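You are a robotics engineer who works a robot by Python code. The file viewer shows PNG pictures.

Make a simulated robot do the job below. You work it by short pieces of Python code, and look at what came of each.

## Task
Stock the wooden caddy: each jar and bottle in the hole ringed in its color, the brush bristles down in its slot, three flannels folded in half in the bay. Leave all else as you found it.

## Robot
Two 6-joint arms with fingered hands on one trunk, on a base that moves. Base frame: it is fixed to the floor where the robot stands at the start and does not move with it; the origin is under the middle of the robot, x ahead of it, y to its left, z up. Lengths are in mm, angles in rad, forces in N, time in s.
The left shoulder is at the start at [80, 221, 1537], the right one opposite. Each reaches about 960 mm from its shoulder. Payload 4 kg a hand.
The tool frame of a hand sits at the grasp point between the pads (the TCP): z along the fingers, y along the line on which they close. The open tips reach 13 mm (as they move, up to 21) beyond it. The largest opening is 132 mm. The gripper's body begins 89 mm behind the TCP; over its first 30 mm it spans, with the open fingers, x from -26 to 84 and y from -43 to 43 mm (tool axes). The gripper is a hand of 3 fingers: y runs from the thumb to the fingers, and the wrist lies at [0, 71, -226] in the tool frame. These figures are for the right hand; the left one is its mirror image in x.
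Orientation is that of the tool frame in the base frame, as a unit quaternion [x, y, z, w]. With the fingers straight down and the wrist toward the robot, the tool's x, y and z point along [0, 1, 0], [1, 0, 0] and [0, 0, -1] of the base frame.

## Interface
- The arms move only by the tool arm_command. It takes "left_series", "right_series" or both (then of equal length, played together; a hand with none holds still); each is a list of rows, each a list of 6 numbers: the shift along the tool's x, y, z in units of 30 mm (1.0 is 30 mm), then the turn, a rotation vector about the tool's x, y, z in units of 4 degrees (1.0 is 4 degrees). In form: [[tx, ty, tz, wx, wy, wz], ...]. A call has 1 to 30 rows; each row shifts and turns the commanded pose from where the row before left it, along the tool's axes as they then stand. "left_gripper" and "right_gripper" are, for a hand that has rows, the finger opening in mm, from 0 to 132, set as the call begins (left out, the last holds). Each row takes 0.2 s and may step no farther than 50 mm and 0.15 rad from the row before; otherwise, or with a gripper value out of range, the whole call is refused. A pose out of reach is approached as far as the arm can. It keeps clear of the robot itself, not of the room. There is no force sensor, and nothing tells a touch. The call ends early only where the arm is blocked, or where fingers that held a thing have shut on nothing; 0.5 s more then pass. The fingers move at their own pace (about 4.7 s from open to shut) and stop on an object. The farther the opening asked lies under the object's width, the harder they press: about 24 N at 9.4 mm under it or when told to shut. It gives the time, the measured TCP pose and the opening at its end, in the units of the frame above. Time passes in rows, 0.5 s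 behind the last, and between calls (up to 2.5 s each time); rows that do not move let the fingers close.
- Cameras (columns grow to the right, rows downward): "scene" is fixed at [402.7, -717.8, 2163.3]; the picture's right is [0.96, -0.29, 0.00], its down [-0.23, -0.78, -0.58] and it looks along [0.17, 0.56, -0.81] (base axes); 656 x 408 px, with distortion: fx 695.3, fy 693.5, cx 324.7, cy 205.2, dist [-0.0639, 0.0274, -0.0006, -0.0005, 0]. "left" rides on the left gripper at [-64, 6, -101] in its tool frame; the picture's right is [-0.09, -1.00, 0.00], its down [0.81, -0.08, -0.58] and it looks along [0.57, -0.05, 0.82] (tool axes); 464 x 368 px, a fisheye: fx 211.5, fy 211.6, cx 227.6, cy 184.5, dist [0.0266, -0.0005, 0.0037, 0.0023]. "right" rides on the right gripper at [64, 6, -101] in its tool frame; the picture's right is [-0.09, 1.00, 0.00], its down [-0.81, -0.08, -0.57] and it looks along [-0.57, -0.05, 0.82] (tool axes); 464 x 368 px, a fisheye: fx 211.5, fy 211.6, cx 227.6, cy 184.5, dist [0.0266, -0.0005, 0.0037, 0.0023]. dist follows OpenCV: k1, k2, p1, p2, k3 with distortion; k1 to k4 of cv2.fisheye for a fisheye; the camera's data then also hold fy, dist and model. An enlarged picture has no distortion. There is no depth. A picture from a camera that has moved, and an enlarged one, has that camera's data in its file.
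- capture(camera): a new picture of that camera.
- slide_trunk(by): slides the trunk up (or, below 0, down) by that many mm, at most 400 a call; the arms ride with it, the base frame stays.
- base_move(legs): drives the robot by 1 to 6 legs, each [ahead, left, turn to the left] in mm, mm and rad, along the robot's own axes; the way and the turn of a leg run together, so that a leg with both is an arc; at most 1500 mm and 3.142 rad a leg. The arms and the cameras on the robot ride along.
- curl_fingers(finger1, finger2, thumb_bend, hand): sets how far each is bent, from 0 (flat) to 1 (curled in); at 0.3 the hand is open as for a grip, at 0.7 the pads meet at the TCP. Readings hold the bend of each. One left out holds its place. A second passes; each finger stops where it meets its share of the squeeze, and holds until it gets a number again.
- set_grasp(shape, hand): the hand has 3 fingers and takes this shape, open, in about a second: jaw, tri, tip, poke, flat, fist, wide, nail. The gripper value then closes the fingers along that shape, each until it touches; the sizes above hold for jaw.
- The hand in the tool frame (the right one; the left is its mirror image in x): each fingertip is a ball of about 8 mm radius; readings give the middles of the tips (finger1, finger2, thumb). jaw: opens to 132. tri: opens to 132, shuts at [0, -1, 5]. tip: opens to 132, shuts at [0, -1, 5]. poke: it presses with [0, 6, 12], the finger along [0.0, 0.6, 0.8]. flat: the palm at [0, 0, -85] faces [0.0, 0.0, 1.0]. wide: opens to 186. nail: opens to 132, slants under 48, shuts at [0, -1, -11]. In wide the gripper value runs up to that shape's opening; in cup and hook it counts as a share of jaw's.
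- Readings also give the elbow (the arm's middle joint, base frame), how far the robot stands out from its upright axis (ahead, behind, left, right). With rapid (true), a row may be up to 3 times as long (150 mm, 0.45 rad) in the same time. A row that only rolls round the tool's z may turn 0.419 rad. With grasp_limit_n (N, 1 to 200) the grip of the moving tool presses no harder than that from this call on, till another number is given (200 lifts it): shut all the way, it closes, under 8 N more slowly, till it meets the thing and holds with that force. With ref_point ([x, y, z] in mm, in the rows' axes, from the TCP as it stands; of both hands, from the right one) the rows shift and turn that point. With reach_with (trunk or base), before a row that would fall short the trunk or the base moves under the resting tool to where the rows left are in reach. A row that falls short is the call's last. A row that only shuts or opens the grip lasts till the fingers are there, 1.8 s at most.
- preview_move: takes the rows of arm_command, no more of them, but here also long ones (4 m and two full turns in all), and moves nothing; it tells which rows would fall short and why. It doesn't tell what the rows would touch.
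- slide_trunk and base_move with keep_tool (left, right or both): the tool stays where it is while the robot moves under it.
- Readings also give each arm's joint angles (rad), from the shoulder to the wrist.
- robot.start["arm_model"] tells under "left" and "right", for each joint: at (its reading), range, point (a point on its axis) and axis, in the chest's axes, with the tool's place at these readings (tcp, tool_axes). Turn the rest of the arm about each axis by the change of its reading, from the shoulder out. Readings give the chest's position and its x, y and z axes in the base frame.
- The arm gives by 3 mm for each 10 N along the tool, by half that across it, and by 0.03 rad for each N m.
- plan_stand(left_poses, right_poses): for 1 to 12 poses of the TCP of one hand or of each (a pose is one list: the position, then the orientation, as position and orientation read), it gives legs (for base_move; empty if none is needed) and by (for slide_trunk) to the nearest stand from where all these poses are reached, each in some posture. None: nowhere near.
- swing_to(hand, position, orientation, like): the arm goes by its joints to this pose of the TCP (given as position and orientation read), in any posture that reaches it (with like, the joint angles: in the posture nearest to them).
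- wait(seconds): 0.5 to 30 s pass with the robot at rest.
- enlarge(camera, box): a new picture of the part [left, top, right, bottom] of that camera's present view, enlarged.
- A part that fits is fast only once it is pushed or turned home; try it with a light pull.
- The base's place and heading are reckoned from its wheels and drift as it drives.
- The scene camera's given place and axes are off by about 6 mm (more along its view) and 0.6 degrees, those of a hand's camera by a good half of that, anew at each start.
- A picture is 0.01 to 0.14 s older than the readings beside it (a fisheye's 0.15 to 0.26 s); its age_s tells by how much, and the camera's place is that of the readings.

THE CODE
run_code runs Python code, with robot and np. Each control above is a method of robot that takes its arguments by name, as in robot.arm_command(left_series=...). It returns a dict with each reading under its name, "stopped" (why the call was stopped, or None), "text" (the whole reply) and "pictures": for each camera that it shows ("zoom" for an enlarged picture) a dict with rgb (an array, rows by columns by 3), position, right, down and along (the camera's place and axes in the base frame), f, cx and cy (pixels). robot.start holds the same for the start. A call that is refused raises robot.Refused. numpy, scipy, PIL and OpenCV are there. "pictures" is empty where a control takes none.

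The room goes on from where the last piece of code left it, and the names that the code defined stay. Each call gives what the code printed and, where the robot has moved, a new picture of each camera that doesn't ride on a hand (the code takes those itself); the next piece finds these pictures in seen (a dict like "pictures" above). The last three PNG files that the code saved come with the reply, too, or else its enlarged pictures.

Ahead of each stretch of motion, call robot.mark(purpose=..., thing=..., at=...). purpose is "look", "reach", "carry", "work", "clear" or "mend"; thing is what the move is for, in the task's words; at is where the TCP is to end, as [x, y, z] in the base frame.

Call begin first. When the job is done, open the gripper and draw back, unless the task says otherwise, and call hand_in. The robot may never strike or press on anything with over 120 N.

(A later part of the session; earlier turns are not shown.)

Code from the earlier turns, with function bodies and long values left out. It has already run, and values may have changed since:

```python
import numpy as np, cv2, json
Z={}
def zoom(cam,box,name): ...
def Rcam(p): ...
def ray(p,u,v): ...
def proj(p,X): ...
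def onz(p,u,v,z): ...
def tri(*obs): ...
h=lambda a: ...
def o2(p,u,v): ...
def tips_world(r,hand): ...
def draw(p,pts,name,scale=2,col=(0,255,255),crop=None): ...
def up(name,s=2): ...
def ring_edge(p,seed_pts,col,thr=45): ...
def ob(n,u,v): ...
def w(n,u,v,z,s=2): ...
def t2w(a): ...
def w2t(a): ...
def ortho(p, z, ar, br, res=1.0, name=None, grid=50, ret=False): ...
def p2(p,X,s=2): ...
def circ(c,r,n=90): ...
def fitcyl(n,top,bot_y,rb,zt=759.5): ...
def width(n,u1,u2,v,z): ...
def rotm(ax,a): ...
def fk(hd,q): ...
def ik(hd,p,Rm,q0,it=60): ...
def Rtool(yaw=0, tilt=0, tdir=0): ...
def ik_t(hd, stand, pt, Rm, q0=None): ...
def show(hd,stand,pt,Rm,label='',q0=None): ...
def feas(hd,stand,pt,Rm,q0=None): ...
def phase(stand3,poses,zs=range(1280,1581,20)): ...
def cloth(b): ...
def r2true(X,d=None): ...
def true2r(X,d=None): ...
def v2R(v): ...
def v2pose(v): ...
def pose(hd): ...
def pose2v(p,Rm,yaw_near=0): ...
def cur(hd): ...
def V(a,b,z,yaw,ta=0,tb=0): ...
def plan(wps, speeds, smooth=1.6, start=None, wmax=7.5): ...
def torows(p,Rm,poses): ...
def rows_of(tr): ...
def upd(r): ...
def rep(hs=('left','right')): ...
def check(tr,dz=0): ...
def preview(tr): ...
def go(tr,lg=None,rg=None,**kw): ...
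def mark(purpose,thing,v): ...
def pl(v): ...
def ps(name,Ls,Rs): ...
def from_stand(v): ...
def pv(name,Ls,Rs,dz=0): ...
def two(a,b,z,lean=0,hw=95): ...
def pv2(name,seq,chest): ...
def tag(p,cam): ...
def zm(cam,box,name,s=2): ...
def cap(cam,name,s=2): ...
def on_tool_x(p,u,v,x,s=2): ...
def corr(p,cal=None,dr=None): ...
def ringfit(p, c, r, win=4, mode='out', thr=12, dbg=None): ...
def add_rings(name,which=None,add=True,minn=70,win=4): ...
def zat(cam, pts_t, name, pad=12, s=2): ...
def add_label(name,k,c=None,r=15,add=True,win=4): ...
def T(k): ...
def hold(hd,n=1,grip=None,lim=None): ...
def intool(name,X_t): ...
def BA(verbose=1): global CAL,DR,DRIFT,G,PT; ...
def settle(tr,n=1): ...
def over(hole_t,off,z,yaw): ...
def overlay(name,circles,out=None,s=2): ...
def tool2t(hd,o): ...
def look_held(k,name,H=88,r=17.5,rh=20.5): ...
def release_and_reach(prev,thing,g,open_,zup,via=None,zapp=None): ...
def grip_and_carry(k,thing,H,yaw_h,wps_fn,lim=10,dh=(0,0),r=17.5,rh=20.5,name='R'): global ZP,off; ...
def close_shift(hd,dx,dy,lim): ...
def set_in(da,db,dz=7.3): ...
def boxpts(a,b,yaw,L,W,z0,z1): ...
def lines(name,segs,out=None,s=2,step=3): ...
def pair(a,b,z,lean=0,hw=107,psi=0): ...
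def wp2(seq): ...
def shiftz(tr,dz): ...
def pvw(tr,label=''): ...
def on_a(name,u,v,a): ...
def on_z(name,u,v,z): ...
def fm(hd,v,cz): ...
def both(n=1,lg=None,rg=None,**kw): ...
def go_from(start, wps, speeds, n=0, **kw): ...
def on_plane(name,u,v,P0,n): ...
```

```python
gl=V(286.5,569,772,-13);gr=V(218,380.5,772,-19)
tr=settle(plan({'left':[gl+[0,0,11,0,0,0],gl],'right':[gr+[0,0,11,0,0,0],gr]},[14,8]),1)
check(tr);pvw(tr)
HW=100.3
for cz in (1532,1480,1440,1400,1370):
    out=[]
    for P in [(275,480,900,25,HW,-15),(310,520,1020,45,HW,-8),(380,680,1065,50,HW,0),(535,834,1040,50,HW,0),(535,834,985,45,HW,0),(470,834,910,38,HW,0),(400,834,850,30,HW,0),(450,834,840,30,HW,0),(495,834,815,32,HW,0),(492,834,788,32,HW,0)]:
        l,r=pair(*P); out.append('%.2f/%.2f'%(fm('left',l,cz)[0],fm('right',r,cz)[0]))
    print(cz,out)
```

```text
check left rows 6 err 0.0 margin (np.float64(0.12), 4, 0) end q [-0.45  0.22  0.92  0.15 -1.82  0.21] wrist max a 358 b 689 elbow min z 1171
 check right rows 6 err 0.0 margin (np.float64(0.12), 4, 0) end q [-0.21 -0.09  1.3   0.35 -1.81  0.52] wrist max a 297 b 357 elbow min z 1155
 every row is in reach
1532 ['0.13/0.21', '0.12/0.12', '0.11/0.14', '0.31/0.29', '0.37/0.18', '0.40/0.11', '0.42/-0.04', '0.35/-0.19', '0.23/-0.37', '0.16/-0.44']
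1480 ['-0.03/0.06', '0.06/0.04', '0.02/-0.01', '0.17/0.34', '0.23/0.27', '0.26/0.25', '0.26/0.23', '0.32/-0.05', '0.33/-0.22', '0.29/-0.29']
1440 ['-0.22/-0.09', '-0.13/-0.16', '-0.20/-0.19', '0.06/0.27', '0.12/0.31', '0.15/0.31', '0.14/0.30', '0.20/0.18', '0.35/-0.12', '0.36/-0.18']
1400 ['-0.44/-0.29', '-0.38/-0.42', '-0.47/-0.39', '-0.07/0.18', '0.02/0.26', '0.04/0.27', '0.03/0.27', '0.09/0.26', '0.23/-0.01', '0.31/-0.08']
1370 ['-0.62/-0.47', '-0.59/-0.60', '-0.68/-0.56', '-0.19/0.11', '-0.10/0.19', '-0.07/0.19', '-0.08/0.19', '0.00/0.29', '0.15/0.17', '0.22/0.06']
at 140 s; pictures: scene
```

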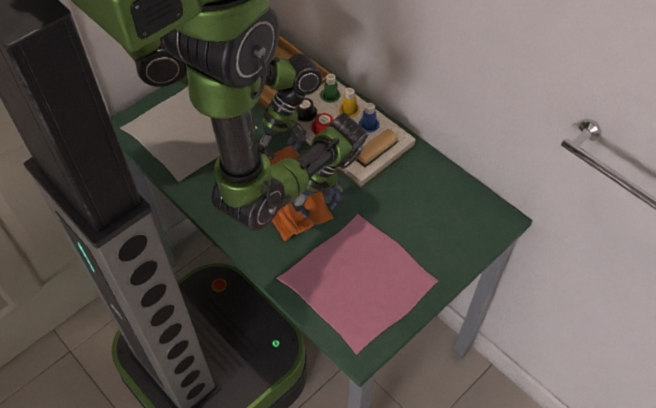

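```python
mark('mend','orange flannel',gr)
go(tr)
r=both(2,0,0,grasp_limit_n=200)
rep()
cap('left','L50');cap('right','R50')
```

```text
miss left [-0.1 -0.2  2.8  0.   0.3 -0.3]
  miss right [-0.5 -0.   3.3  0.  -0.1 -0. ]
left [287.1 568.3 773.4 -13.    0.1   0.2] grip 11.5 q [-0.46  0.21  0.94  0.15 -1.83  0.22] tips [[-11.5, 6.1, 2.2], [11.8, 6.2, 1.7], [0.2, -5.1, -1.3]]
right [217.9 380.8 772.5 -19.1  -0.1   0.1] grip 10.6 q [-0.21 -0.1   1.31  0.35 -1.82  0.52] tips [[11.5, 4.2, 1.8], [-12.7, 3.0, 1.3], [0.0, -6.2, -0.8]]
chest z 1532.4 t 144.4
at 144 s; pictures: scene, L50.png, R50.png
```

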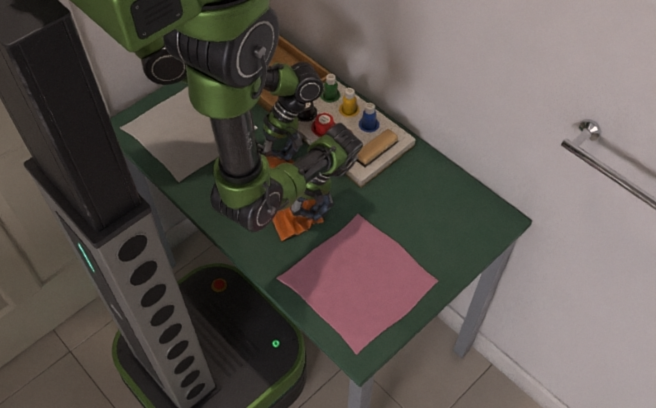

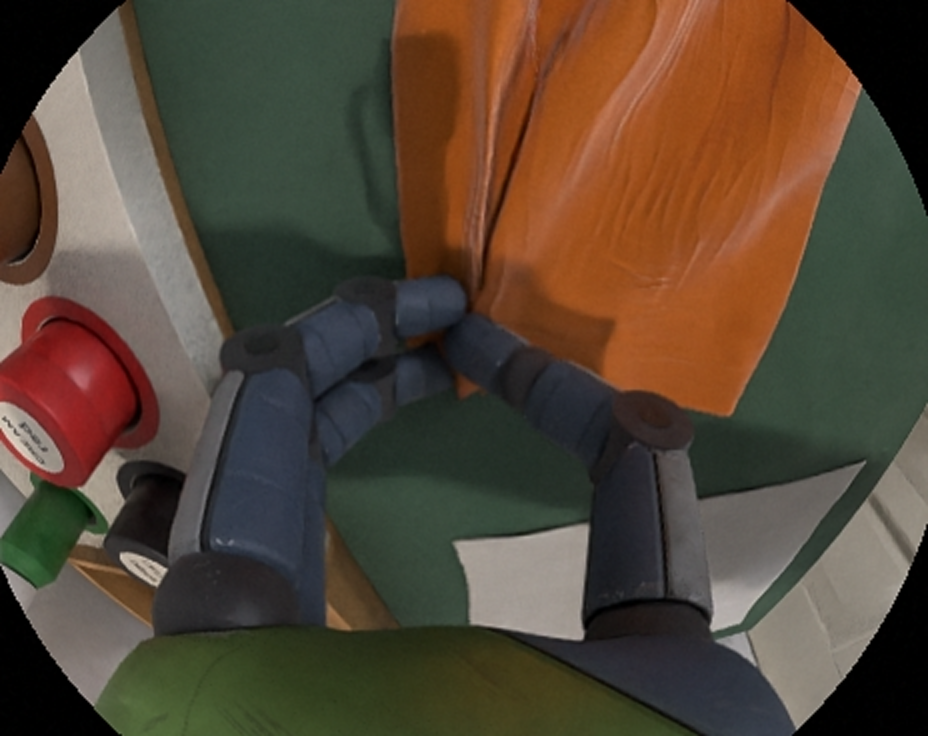

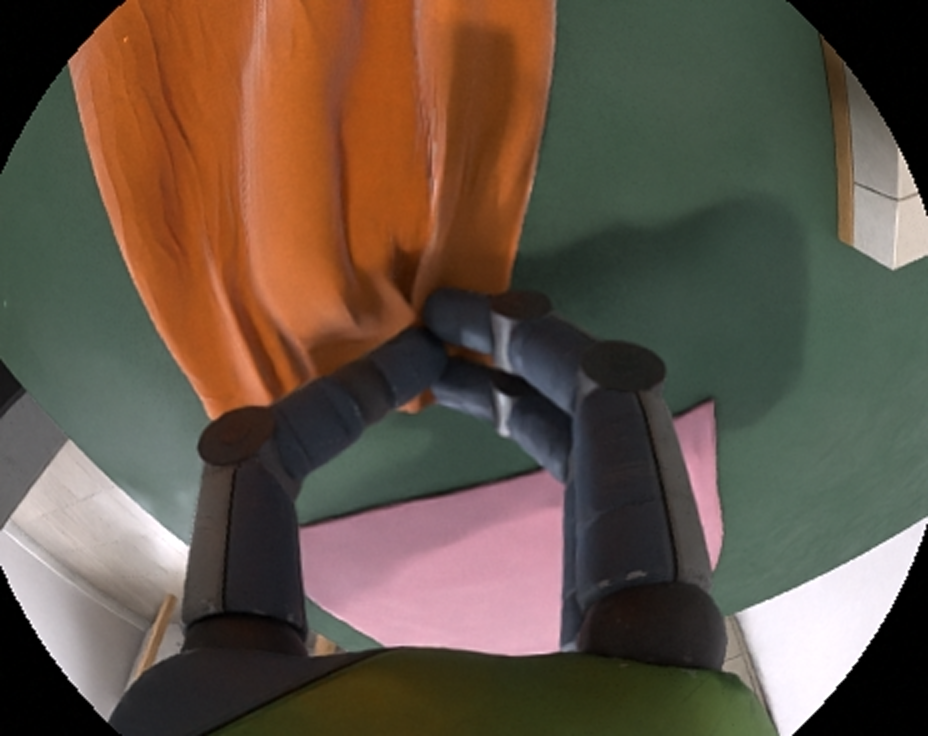

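```python
seq=[pair(252,475,800,4,HW,-20),pair(262,478,860,18,HW,-17),pair(280,485,925,30,HW,-13)]
seq[0][0][3]=-14;seq[1][0][3]=-14
tr=settle(plan(wp2(seq),[12,24,28]),1)
check(tr)
if pvw(tr):
    mark('carry','orange flannel',seq[-1][1])
    r=go(tr);print(r['stopped']);rep()
    cap('left','L51');cap('right','R51')
    zat('scene',[[90,300,762],[380,300,762],[90,650,950],[380,650,950],[280,300,950]],'z51')
```

```text
check left rows 10 err 0.0 margin (np.float64(0.11), 4, 3) end q [-0.48 -0.21  1.88  0.05 -1.84  0.26] wrist max a 354 b 752 elbow min z 1156
 check right rows 10 err 0.0 margin (np.float64(0.18), 4, 2) end q [-0.45 -0.36  2.    0.11 -1.78  0.69] wrist max a 283 b 399 elbow min z 1155
 every row is in reach
STOPPED: stopped in row 8 (right hand): the held thing left the tool; the commanded pose is now the measured one
  miss left [ -4.8  -1.3 -19.8  -0.4  -3.8   0.3]
  miss right [ -7.9  -0.9 -19.6  -1.1  -3.6   0.5]
stopped in row 8 (right hand): the held thing left the tool; the commanded pose is now the measured one
left [297.8 581.4 905.2 -13.4  25.5  -6.4] grip 7.6 q [-0.48 -0.19  1.81  0.07 -1.86  0.25] tips [[-11.5, 5.9, 3.1], [11.5, 5.4, 2.7], [-0.4, -5.3, 0.0]]
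right [249.5 386.4 905.4 -14.1  25.7  -6.2] grip 0.0 q [-0.42 -0.35  1.95  0.15 -1.78  0.68] tips [[12.1, 1.0, 4.0], [-12.3, 1.1, 3.9], [-0.1, -3.8, 2.1]]
chest z 1532.3 t 146.5
at 147 s; pictures: scene, L51.png, R51.png, z51.png
```

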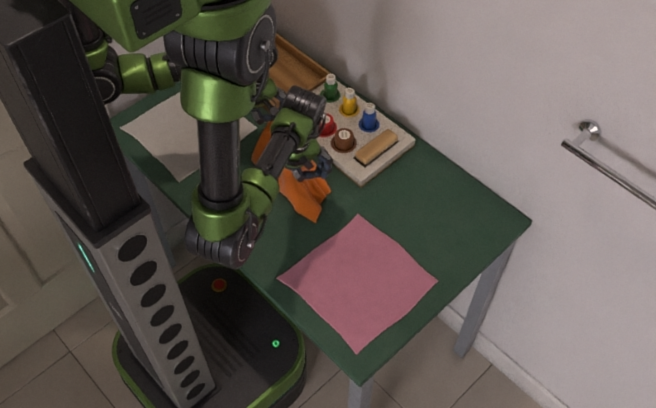

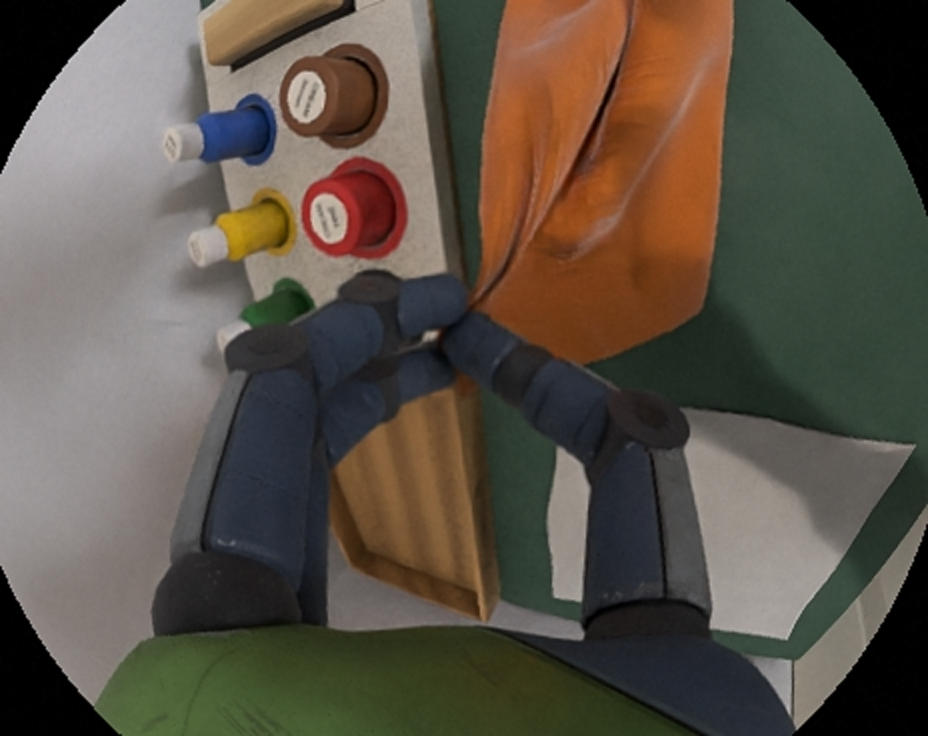

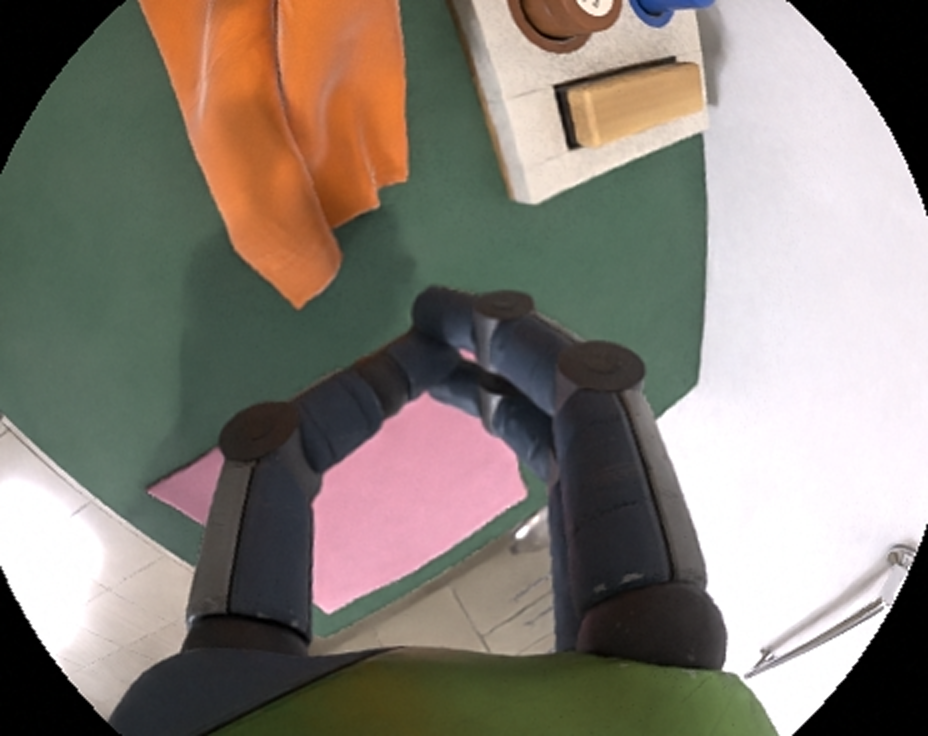

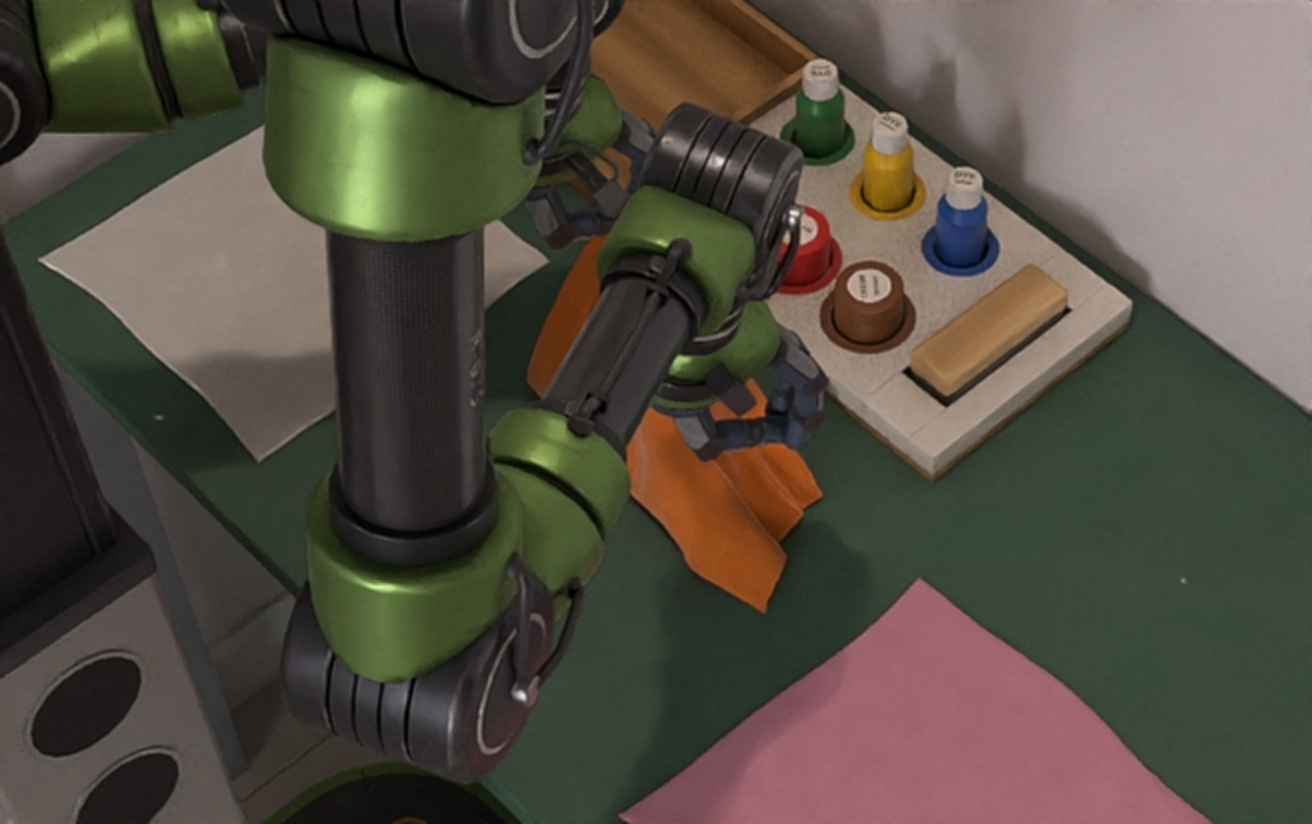

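```python
zm('left',[200,0,400,210],'L51z')
zm('right',[50,0,240,170],'R51z')
zat('scene',[[170,340,762],[330,340,762],[170,620,762],[330,620,900]],'z51b')
print('R',[on_z('R51',u,v,762).round(0)[:2] for u,v in [(408,180),(378,188),(380,206),(333,230),(342,262),(300,308),(236,252),(140,0),(400,0)]])
print('L',[on_z('L51',u,v,762).round(0)[:2] for u,v in [(700,312),(590,362),(735,0),(505,0)]])
```

```text
R [array([303., 403.]), array([285., 406.]), array([282., 396.]), array([251., 396.]), array([248., 377.]), array([213., 365.]), array([198., 413.]), array([214., 558.]), array([337., 504.])]
L [array([219., 620.]), array([284., 661.]), array([202., 451.]), array([321., 441.])]
at 147 s; pictures: L51z.png, R51z.png, z51b.png
```

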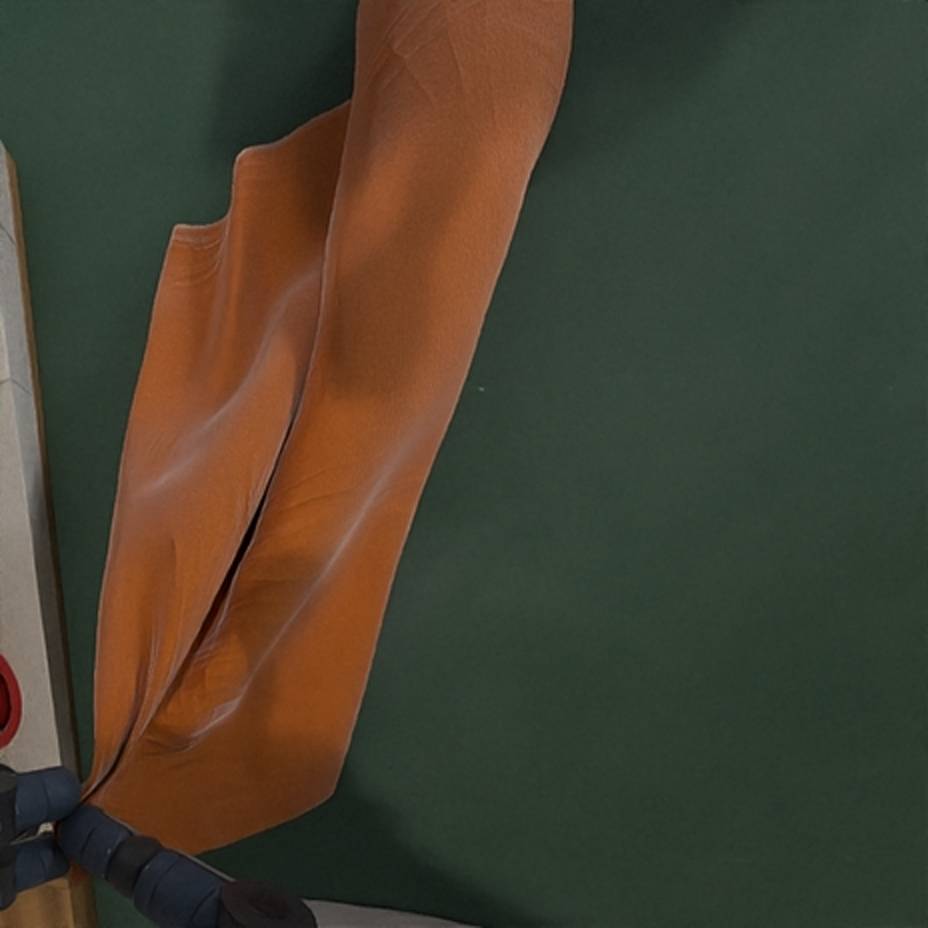

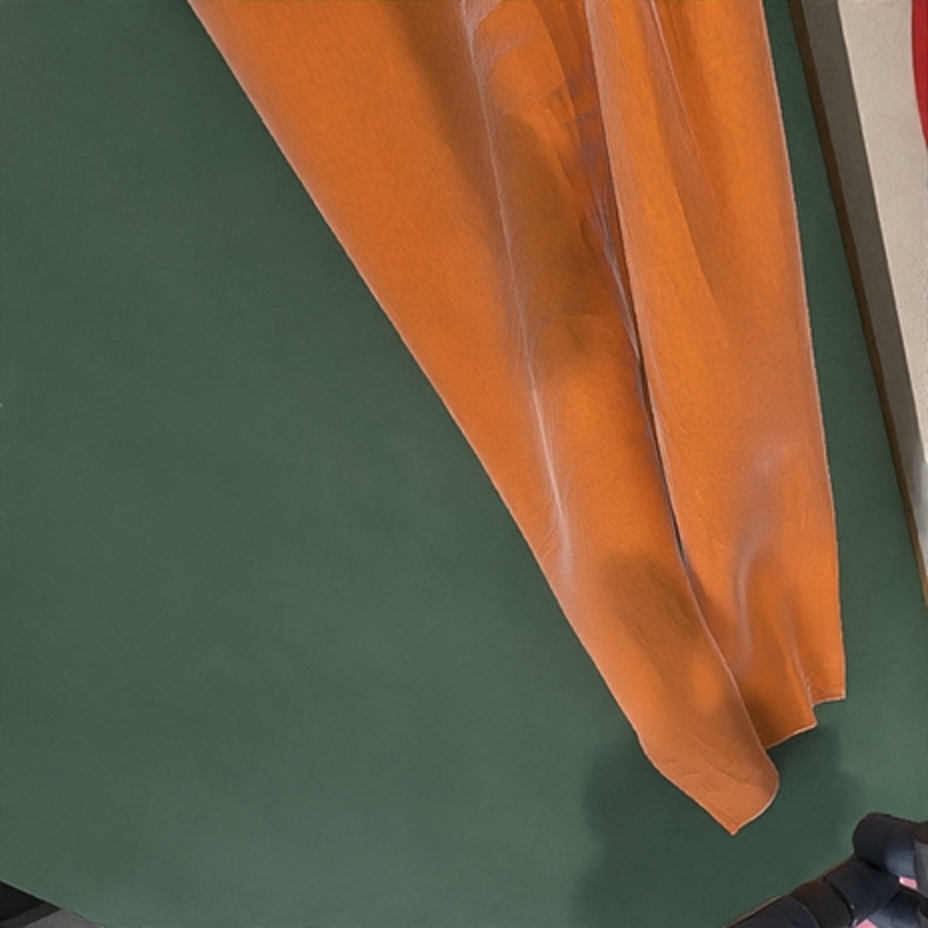

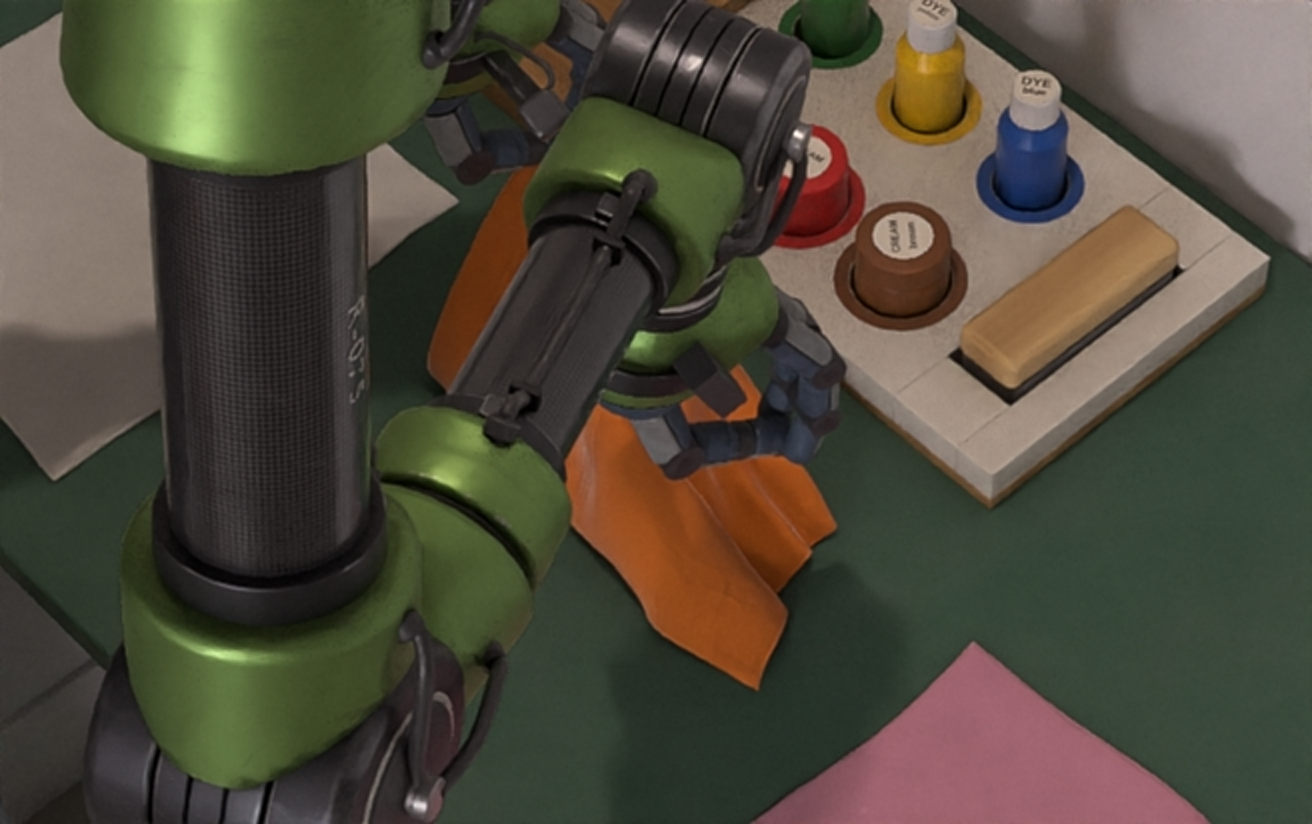

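```python
def T3(*obs):
    r=tri(*[(corr(Z[n]),h(u),h(v)) for n,u,v in obs])
    return r
print(T3(('L51z',335,795),('z51b',428,365)))
print(T3(('L51z',175,225),('z51b',836,528),('R51z',845,698)))
print(T3(('L51z',240,152),('z51b',812,550),('R51z',816,727)))
print(T3(('z51b',758,688),('R51z',733,833)))
print(T3(('z51b',652,622),('R51z',645,752)))
print(T3(('z51b',787,615),('R51z',778,785)))
```

```text
(array([542.85, 407.67, 771.46]), [1.1, 1.1])
(array([711.51, 255.97, 763.92]), [0.7, 1.1, 0.4])
(array([694.05, 242.02, 769.82]), [0.4, 0.2, 0.6])
(array([648.52, 180.53, 758.64]), [0.0, 0.0])
(array([610.9 , 227.11, 765.32]), [1.1, 1.1])
(array([672.53, 210.44, 768.21]), [0.6, 0.6])
at 147 s; pictures: none, as the robot has not moved
```

```python
def T3(*obs):
    X,e=tri(*[(corr(Z[n]),h(u),h(v)) for n,u,v in obs]); return w2t(X).round(0),e
print(T3(('L51z',335,795),('z51b',428,365)))
print(T3(('L51z',175,225),('z51b',836,528),('R51z',845,698)))
print(T3(('L51z',240,152),('z51b',812,550),('R51z',816,727)))
print(T3(('z51b',758,688),('R51z',733,833)))
print(T3(('z51b',652,622),('R51z',645,752)))
print(T3(('z51b',787,615),('R51z',778,785)))
zm('left',[170,110,370,230],'L51y')
zm('right',[40,0,240,60],'R51y')
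```

```text
(array([218., 614., 771.]), [1.1, 1.1])
(array([302., 403., 764.]), [0.7, 1.1, 0.4])
(array([280., 398., 770.]), [0.4, 0.2, 0.6])
(array([212., 363., 759.]), [0.0, 0.0])
(array([199., 422., 765.]), [1.1, 1.1])
(array([246., 379., 768.]), [0.6, 0.6])
at 147 s; pictures: L51y.png, R51y.png
```

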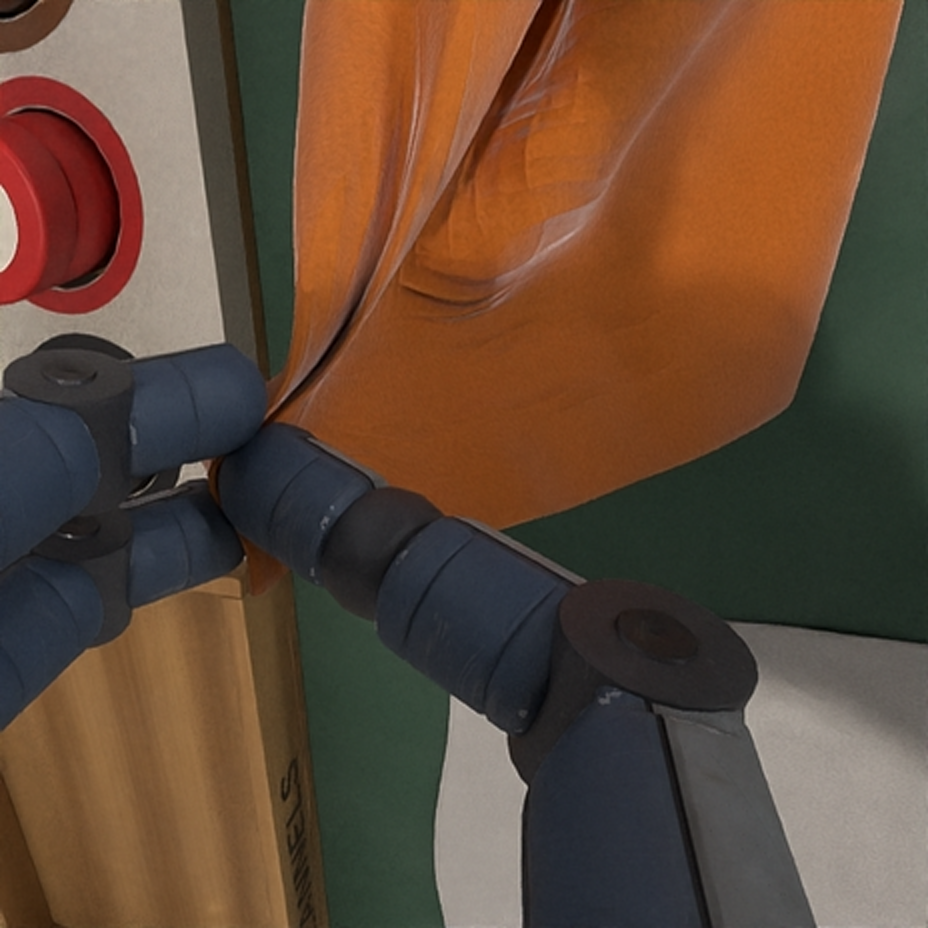

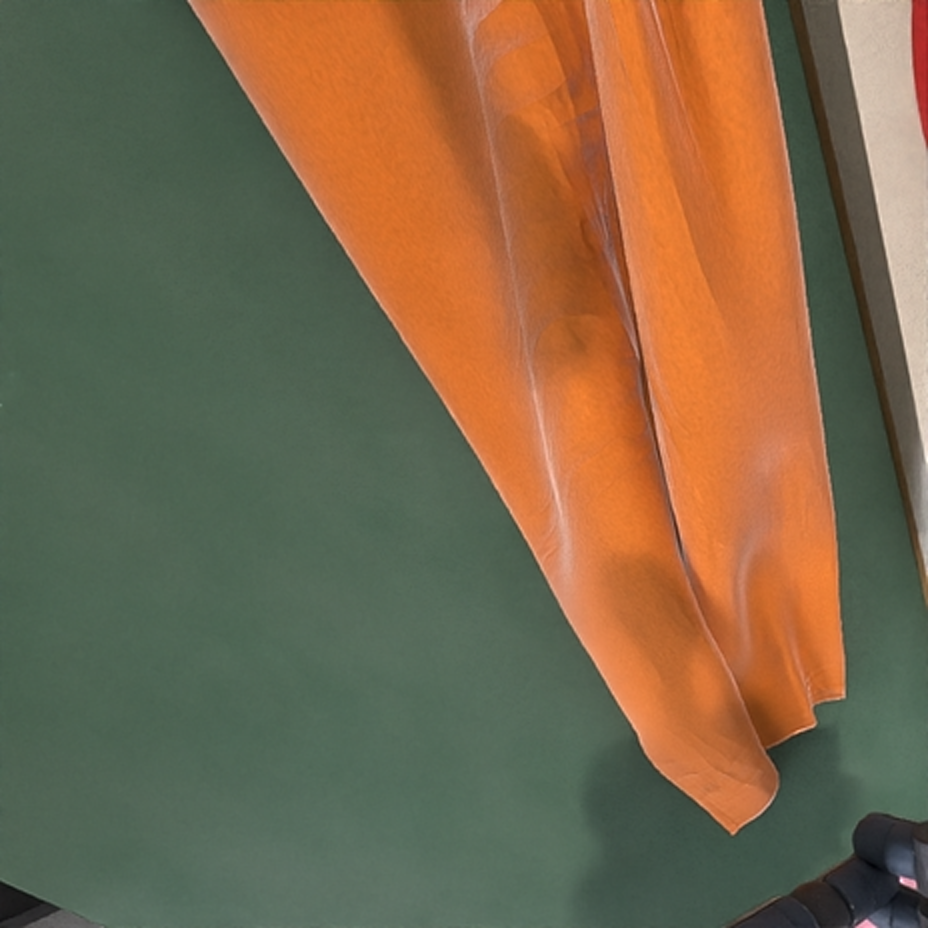

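```python
def VL(a,b,z,yaw,lean,d=None):
    d=yaw if d is None else d
    return V(a,b,z,yaw,lean*np.cos(np.radians(d)),lean*np.sin(np.radians(d)))
for cz in (1532,1580):
  print('chest',cz)
  for z in (1080,1130):
    for yaw in (-13,-45,-75,-100,-130):
        print(' L z',z,'yaw',yaw,['%d:%.2f'%(ln,fm('left',VL(270,560,z,yaw,ln),cz)[0]) for ln in (25,40,55,70,85)])
  for z in (830,870):
    for d in (45,70,90):
        print(' R z',z,'dir',d,['%d:%.2f'%(ln,fm('right',VL(270,540,z,d-90,ln,d),cz)[0]) for ln in (30,45,60,75,90)])
    for d in (0,30,60,90):
        print(' R(y up) z',z,'dir',d,['%d:%.2f'%(ln,fm('right',VL(270,540,z,d,ln,d),cz)[0]) for ln in (30,45,60,75,90)])
```

```text
chest 1532
 L z 1080 yaw -13 ['25:-0.72', '40:-0.13', '55:0.06', '70:0.08', '85:0.12']
 L z 1080 yaw -45 ['25:-0.75', '40:-0.13', '55:0.06', '70:0.07', '85:0.11']
 L z 1080 yaw -75 ['25:-0.54', '40:-0.15', '55:0.09', '70:0.12', '85:0.16']
 L z 1080 yaw -100 ['25:-0.32', '40:-0.15', '55:-0.01', '70:0.07', '85:0.12']
 L z 1080 yaw -130 ['25:-0.10', '40:-0.14', '55:-0.17', '70:-0.18', '85:-0.19']
 L z 1130 yaw -13 ['25:-1.18', '40:-0.45', '55:0.02', '70:0.03', '85:0.07']
 L z 1130 yaw -45 ['25:-1.22', '40:-0.45', '55:0.02', '70:0.03', '85:0.06']
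 L z 1130 yaw -75 ['25:-0.89', '40:-0.45', '55:-0.05', '70:0.08', '85:0.12']
 L z 1130 yaw -100 ['25:-0.61', '40:-0.44', '55:-0.25', '70:-0.09', '85:0.02']
 L z 1130 yaw -130 ['25:-0.35', '40:-0.40', '55:-0.40', '70:-0.38', '85:-0.36']
 R z 830 dir 45 ['30:0.36', '45:0.38', '60:0.41', '75:0.31', '90:-0.01']
 R z 830 dir 70 ['30:0.39', '45:0.41', '60:0.34', '75:0.22', '90:-0.15']
 R z 830 dir 90 ['30:0.18', '45:0.20', '60:0.21', '75:-0.07', '90:-0.27']
 R(y up) z 830 dir 0 ['30:0.36', '45:0.36', '60:0.39', '75:0.39', '90:0.28']
 R(y up) z 830 dir 30 ['30:0.35', '45:0.33', '60:0.35', '75:0.40', '90:0.35']
 R(y up) z 830 dir 60 ['30:0.35', '45:0.34', '60:0.36', '75:0.41', '90:0.34']
 R(y up) z 830 dir 90 ['30:0.37', '45:0.37', '60:0.40', '75:0.37', '90:0.24']
 R z 870 dir 45 ['30:0.31', '45:0.32', '60:0.37', '75:0.39', '90:0.27']
 R z 870 dir 70 ['30:0.30', '45:0.35', '60:0.35', '75:0.31', '90:0.13']
 R z 870 dir 90 ['30:0.08', '45:0.10', '60:0.10', '75:0.10', '90:-0.15']
 R(y up) z 870 dir 0 ['30:0.31', '45:0.31', '60:0.33', '75:0.39', '90:0.37']
 R(y up) z 870 dir 30 ['30:0.30', '45:0.28', '60:0.30', '75:0.34', '90:0.41']
 R(y up) z 870 dir 60 ['30:0.31', '45:0.29', '60:0.30', '75:0.35', '90:0.42']
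 R(y up) z 870 dir 90 ['30:0.32', '45:0.32', '60:0.35', '75:0.41', '90:0.34']
chest 1580
 L z 1080 yaw -13 ['25:-0.41', '40:0.07', '55:0.10', '70:0.12', '85:0.17']
 L z 1080 yaw -45 ['25:-0.43', '40:0.08', '55:0.10', '70:0.12', '85:0.17']
 L z 1080 yaw -75 ['25:-0.27', '40:0.06', '55:0.13', '70:0.16', '85:0.21']
 L z 1080 yaw -100 ['25:-0.09', '40:0.05', '55:0.13', '70:0.19', '85:0.22']
 L z 1080 yaw -130 ['25:0.08', '40:0.05', '55:0.03', '70:0.00', '85:-0.02']
 L z 1130 yaw -13 ['25:-0.74', '40:-0.14', '55:0.06', '70:0.07', '85:0.12']
 L z 1130 yaw -45 ['25:-0.76', '40:-0.14', '55:0.05', '70:0.07', '85:0.11']
 L z 1130 yaw -75 ['25:-0.55', '40:-0.16', '55:0.09', '70:0.12', '85:0.16']
 L z 1130 yaw -100 ['25:-0.33', '40:-0.17', '55:-0.02', '70:0.06', '85:0.11']
 L z 1130 yaw -130 ['25:-0.11', '40:-0.15', '55:-0.18', '70:-0.19', '85:-0.19']
 R z 830 dir 45 ['30:0.41', '45:0.38', '60:0.31', '75:0.13', '90:-0.21']
 R z 830 dir 70 ['30:0.36', '45:0.32', '60:0.22', '75:-0.11', '90:-0.34']
 R z 830 dir 90 ['30:0.30', '45:0.24', '60:-0.05', '75:-0.26', '90:-0.49']
 R(y up) z 830 dir 0 ['30:0.41', '45:0.42', '60:0.38', '75:0.30', '90:-0.02']
 R(y up) z 830 dir 30 ['30:0.42', '45:0.40', '60:0.42', '75:0.36', '90:0.23']
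 R(y up) z 830 dir 60 ['30:0.42', '45:0.40', '60:0.41', '75:0.35', '90:0.21']
 R(y up) z 830 dir 90 ['30:0.41', '45:0.40', '60:0.36', '75:0.26', '90:-0.06']
 R z 870 dir 45 ['30:0.37', '45:0.39', '60:0.39', '75:0.29', '90:-0.06']
 R z 870 dir 70 ['30:0.41', '45:0.40', '60:0.33', '75:0.18', '90:-0.18']
 R z 870 dir 90 ['30:0.20', '45:0.22', '60:0.23', '75:-0.10', '90:-0.31']
 R(y up) z 870 dir 0 ['30:0.37', '45:0.37', '60:0.40', '75:0.38', '90:0.26']
 R(y up) z 870 dir 30 ['30:0.36', '45:0.34', '60:0.36', '75:0.41', '90:0.34']
 R(y up) z 870 dir 60 ['30:0.36', '45:0.35', '60:0.37', '75:0.42', '90:0.32']
 R(y up) z 870 dir 90 ['30:0.38', '45:0.38', '60:0.42', '75:0.35', '90:0.22']
at 147 s; pictures: none, as the robot has not moved
```

```python
Lw=[VL(292,575,985,-30,42),VL(285,572,1068,-60,56)]
Rw=[VL(243,385,900,-18,40,35),VL(235,400,885,-22,62,68)]
tr=settle(plan({'left':Lw,'right':Rw},[20,20]),3)
check(tr)
if pvw(tr):
    mark('mend','orange flannel',Lw[-1])
    r=go(tr,rg=60);print(r['stopped']);rep()
    cap('left','L52');cap('right','R52')
    zat('scene',[[150,380,762],[380,380,762],[150,650,1100],[380,650,1100]],'z52')
```

```text
check left rows 15 err 0.0 margin (np.float64(0.15), 4, 0) end q [-0.15 -0.38  2.3   0.22 -1.74 -0.84] wrist max a 259 b 772 elbow min z 1157
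 check right rows 15 err 15.4 margin (np.float64(0.0), 4, 10) end q [ 0.4  -0.2   1.37  0.85 -2.01 -0.4 ] wrist max a 226 b 385 elbow min z 1157
 right hand would fall short: row 11 (row 11: joint 5 at its end (1 is at the shoulder); short by 1.0 mm and 0.052 rad; the last pose is in reach with the trunk moved by 50.0 mm; with reach_with the robot looks for a place from which the rows are in reach)
at 147 s; pictures: scene
```

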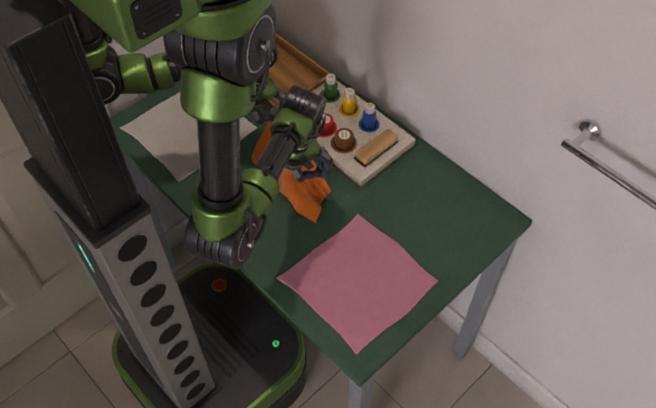

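```python
Rw=[VL(228,400,898,-28,42,25),VL(195,430,875,-42,62,48)]
tr=settle(plan({'left':Lw,'right':Rw},[20,20]),3)
check(tr)
if pvw(tr):
    mark('mend','orange flannel',Lw[-1])
    r=go(tr,rg=60);print(r['stopped']);rep()
    cap('left','L52');cap('right','R52')
    zat('scene',[[150,380,762],[380,380,762],[150,650,1100],[380,650,1100]],'z52')
```

```text
check left rows 15 err 0.0 margin (np.float64(0.15), 4, 0) end q [-0.15 -0.38  2.3   0.22 -1.74 -0.84] wrist max a 259 b 772 elbow min z 1157
 check right rows 15 err 0.0 margin (np.float64(0.26), 4, 0) end q [ 0.41 -0.47  1.53  1.03 -1.74 -0.31] wrist max a 208 b 387 elbow min z 1168
 right hand would fall short: row 9, 10, 11 (row 9: the arm would meet the robot's body; short by 7.0 mm and 0.087 rad; the last pose is in reach with the trunk moved by 50.0 mm; with reach_with the robot looks for a place from which the rows are in reach)
at 147 s; pictures: scene
```

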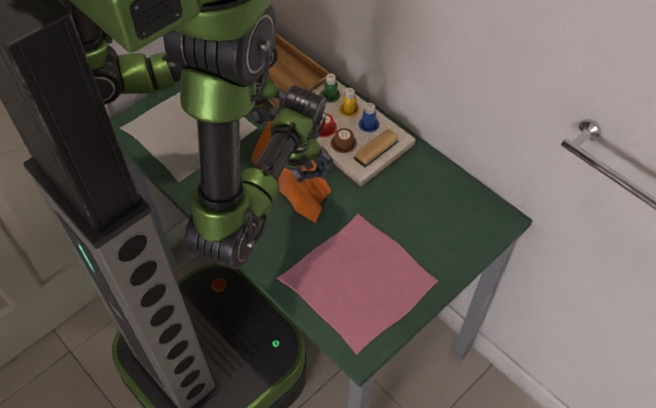

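```python
for a,b,z,d,ln in [(235,435,865,58,58),(250,440,865,62,55),(250,450,860,65,60),(225,445,855,55,55),(260,450,850,70,58)]:
    Rw=[VL((250+a)/2,(386+b)/2,(905+z)/2+5,(-14+d-90)/2,40,d/2),VL(a,b,z,d-90,ln,d)]
    tr=settle(plan({'left':Lw,'right':Rw},[20,20]),3)
    print(a,b,z,d,ln);check({'right':tr['right']});pvw(tr)
```

```text
235 435 865 58 58
 check right rows 15 err 0.0 margin (np.float64(0.22), 4, 14) end q [ 0.27 -0.3   1.44  0.97 -1.79 -0.22] wrist max a 210 b 388 elbow min z 1163
 every row is in reach
250 440 865 62 55
 check right rows 15 err 0.0 margin (np.float64(0.2), 4, 14) end q [ 0.2  -0.24  1.42  0.94 -1.81 -0.16] wrist max a 226 b 388 elbow min z 1159
 every row is in reach
250 450 860 65 60
 check right rows 15 err 0.0 margin (np.float64(0.18), 4, 11) end q [ 0.2  -0.2   1.31  0.97 -1.82 -0.29] wrist max a 232 b 388 elbow min z 1157
 every row is in reach
225 445 855 55 55
 check right rows 15 err 0.0 margin (np.float64(0.26), 4, 0) end q [ 0.2  -0.35  1.47  0.99 -1.68 -0.15] wrist max a 209 b 388 elbow min z 1167
 every row is in reach
260 450 850 70 58
 check right rows 15 err 0.0 margin (np.float64(0.15), 4, 11) end q [ 0.17 -0.12  1.23  0.91 -1.85 -0.31] wrist max a 261 b 388 elbow min z 1156
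 every row is in reach
at 147 s; pictures: scene
```

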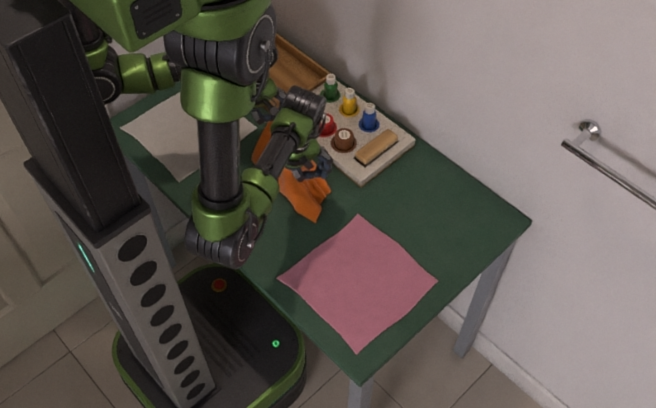

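```python
a,b,z,d,ln=235,435,865,58,58
Rw=[VL((250+a)/2,(386+b)/2,(905+z)/2+5,(-14+d-90)/2,40,d/2),VL(a,b,z,d-90,ln,d)]
tr=settle(plan({'left':Lw,'right':Rw},[20,20]),3)
mark('mend','orange flannel',Lw[-1])
r=go(tr,rg=60);print(r['stopped']);rep()
cap('left','L52');cap('right','R52')
zat('scene',[[150,380,762],[380,380,762],[150,650,1100],[380,650,1100]],'z52')
```

```text
miss left [ 0.1  0.4  0.3  0.1  0.1 -0.3]
  miss right [ 0.6  0.5  0.4 -0.   0.1  0.1]
None
left [ 285.1  572.4 1068.3  -59.9   28.1  -48.8] grip 7.0 q [-0.15 -0.39  2.31  0.23 -1.74 -0.84] tips [[-12.4, 5.4, 3.0], [11.5, 5.4, 2.7], [-0.4, -5.3, 0.0]]
right [235.6 435.5 865.4 -32.   30.8  49.3] grip 59.9 q [ 0.27 -0.31  1.45  0.97 -1.79 -0.23] tips [[12.3, 38.2, 4.8], [-12.0, 37.6, 4.4], [-0.8, -39.3, 5.2]]
chest z 1532.3 t 149.9
at 153 s; pictures: scene, L52.png, R52.png, z52.png
```

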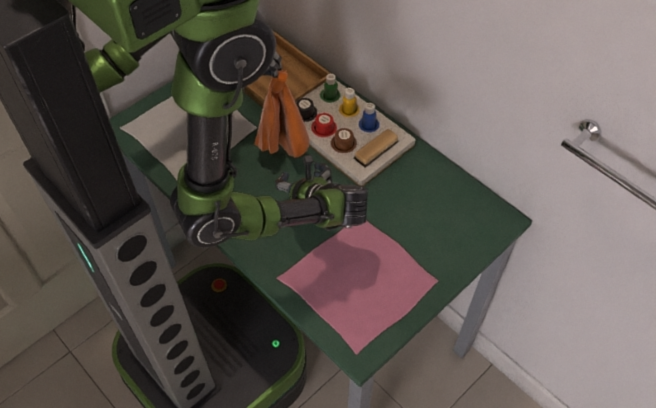

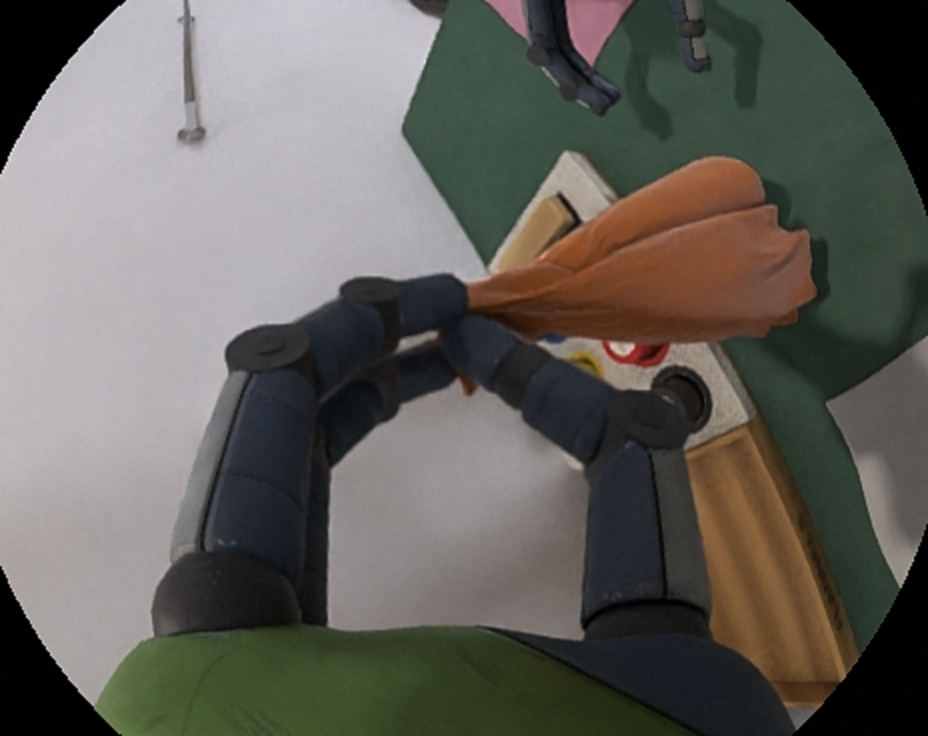

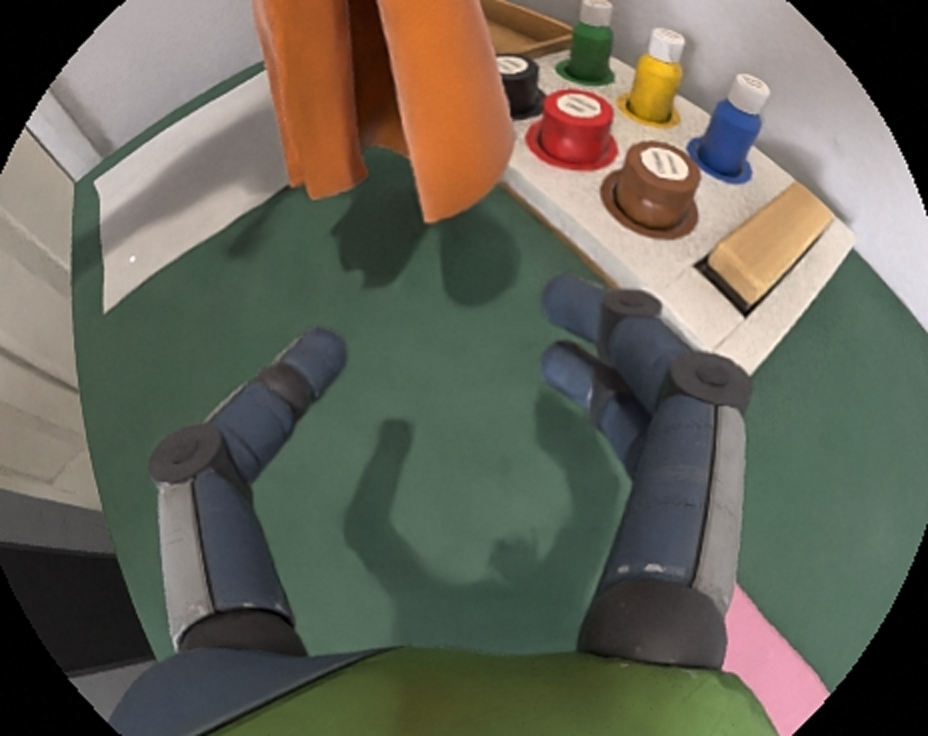

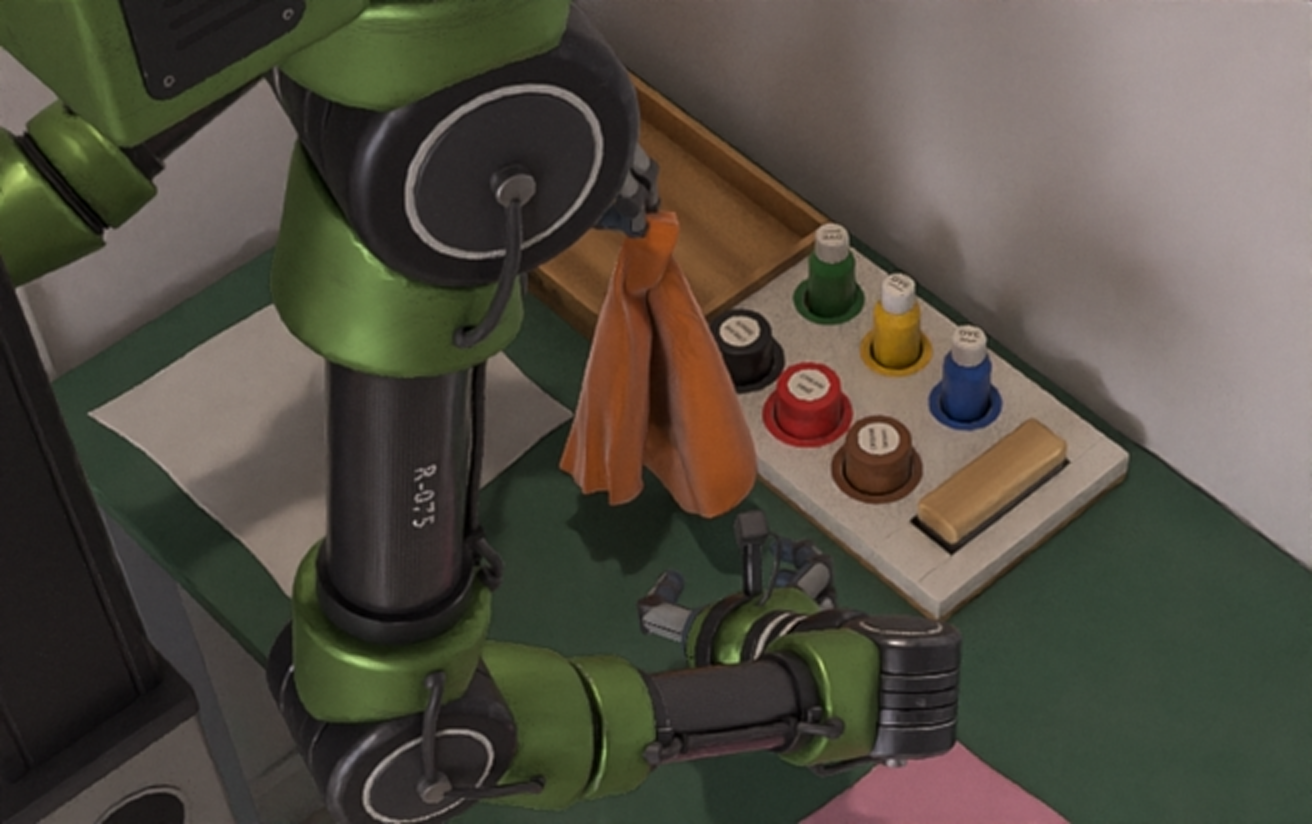

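```python
zm('right',[120,0,280,130],'R52z')
zm('left',[230,60,420,190],'L52z')
zat('scene',[[200,500,790],[350,500,790],[220,620,800],[285,572,1080]],'z52b',pad=8)
```

```text
at 153 s; pictures: R52z.png, L52z.png, z52b.png
```

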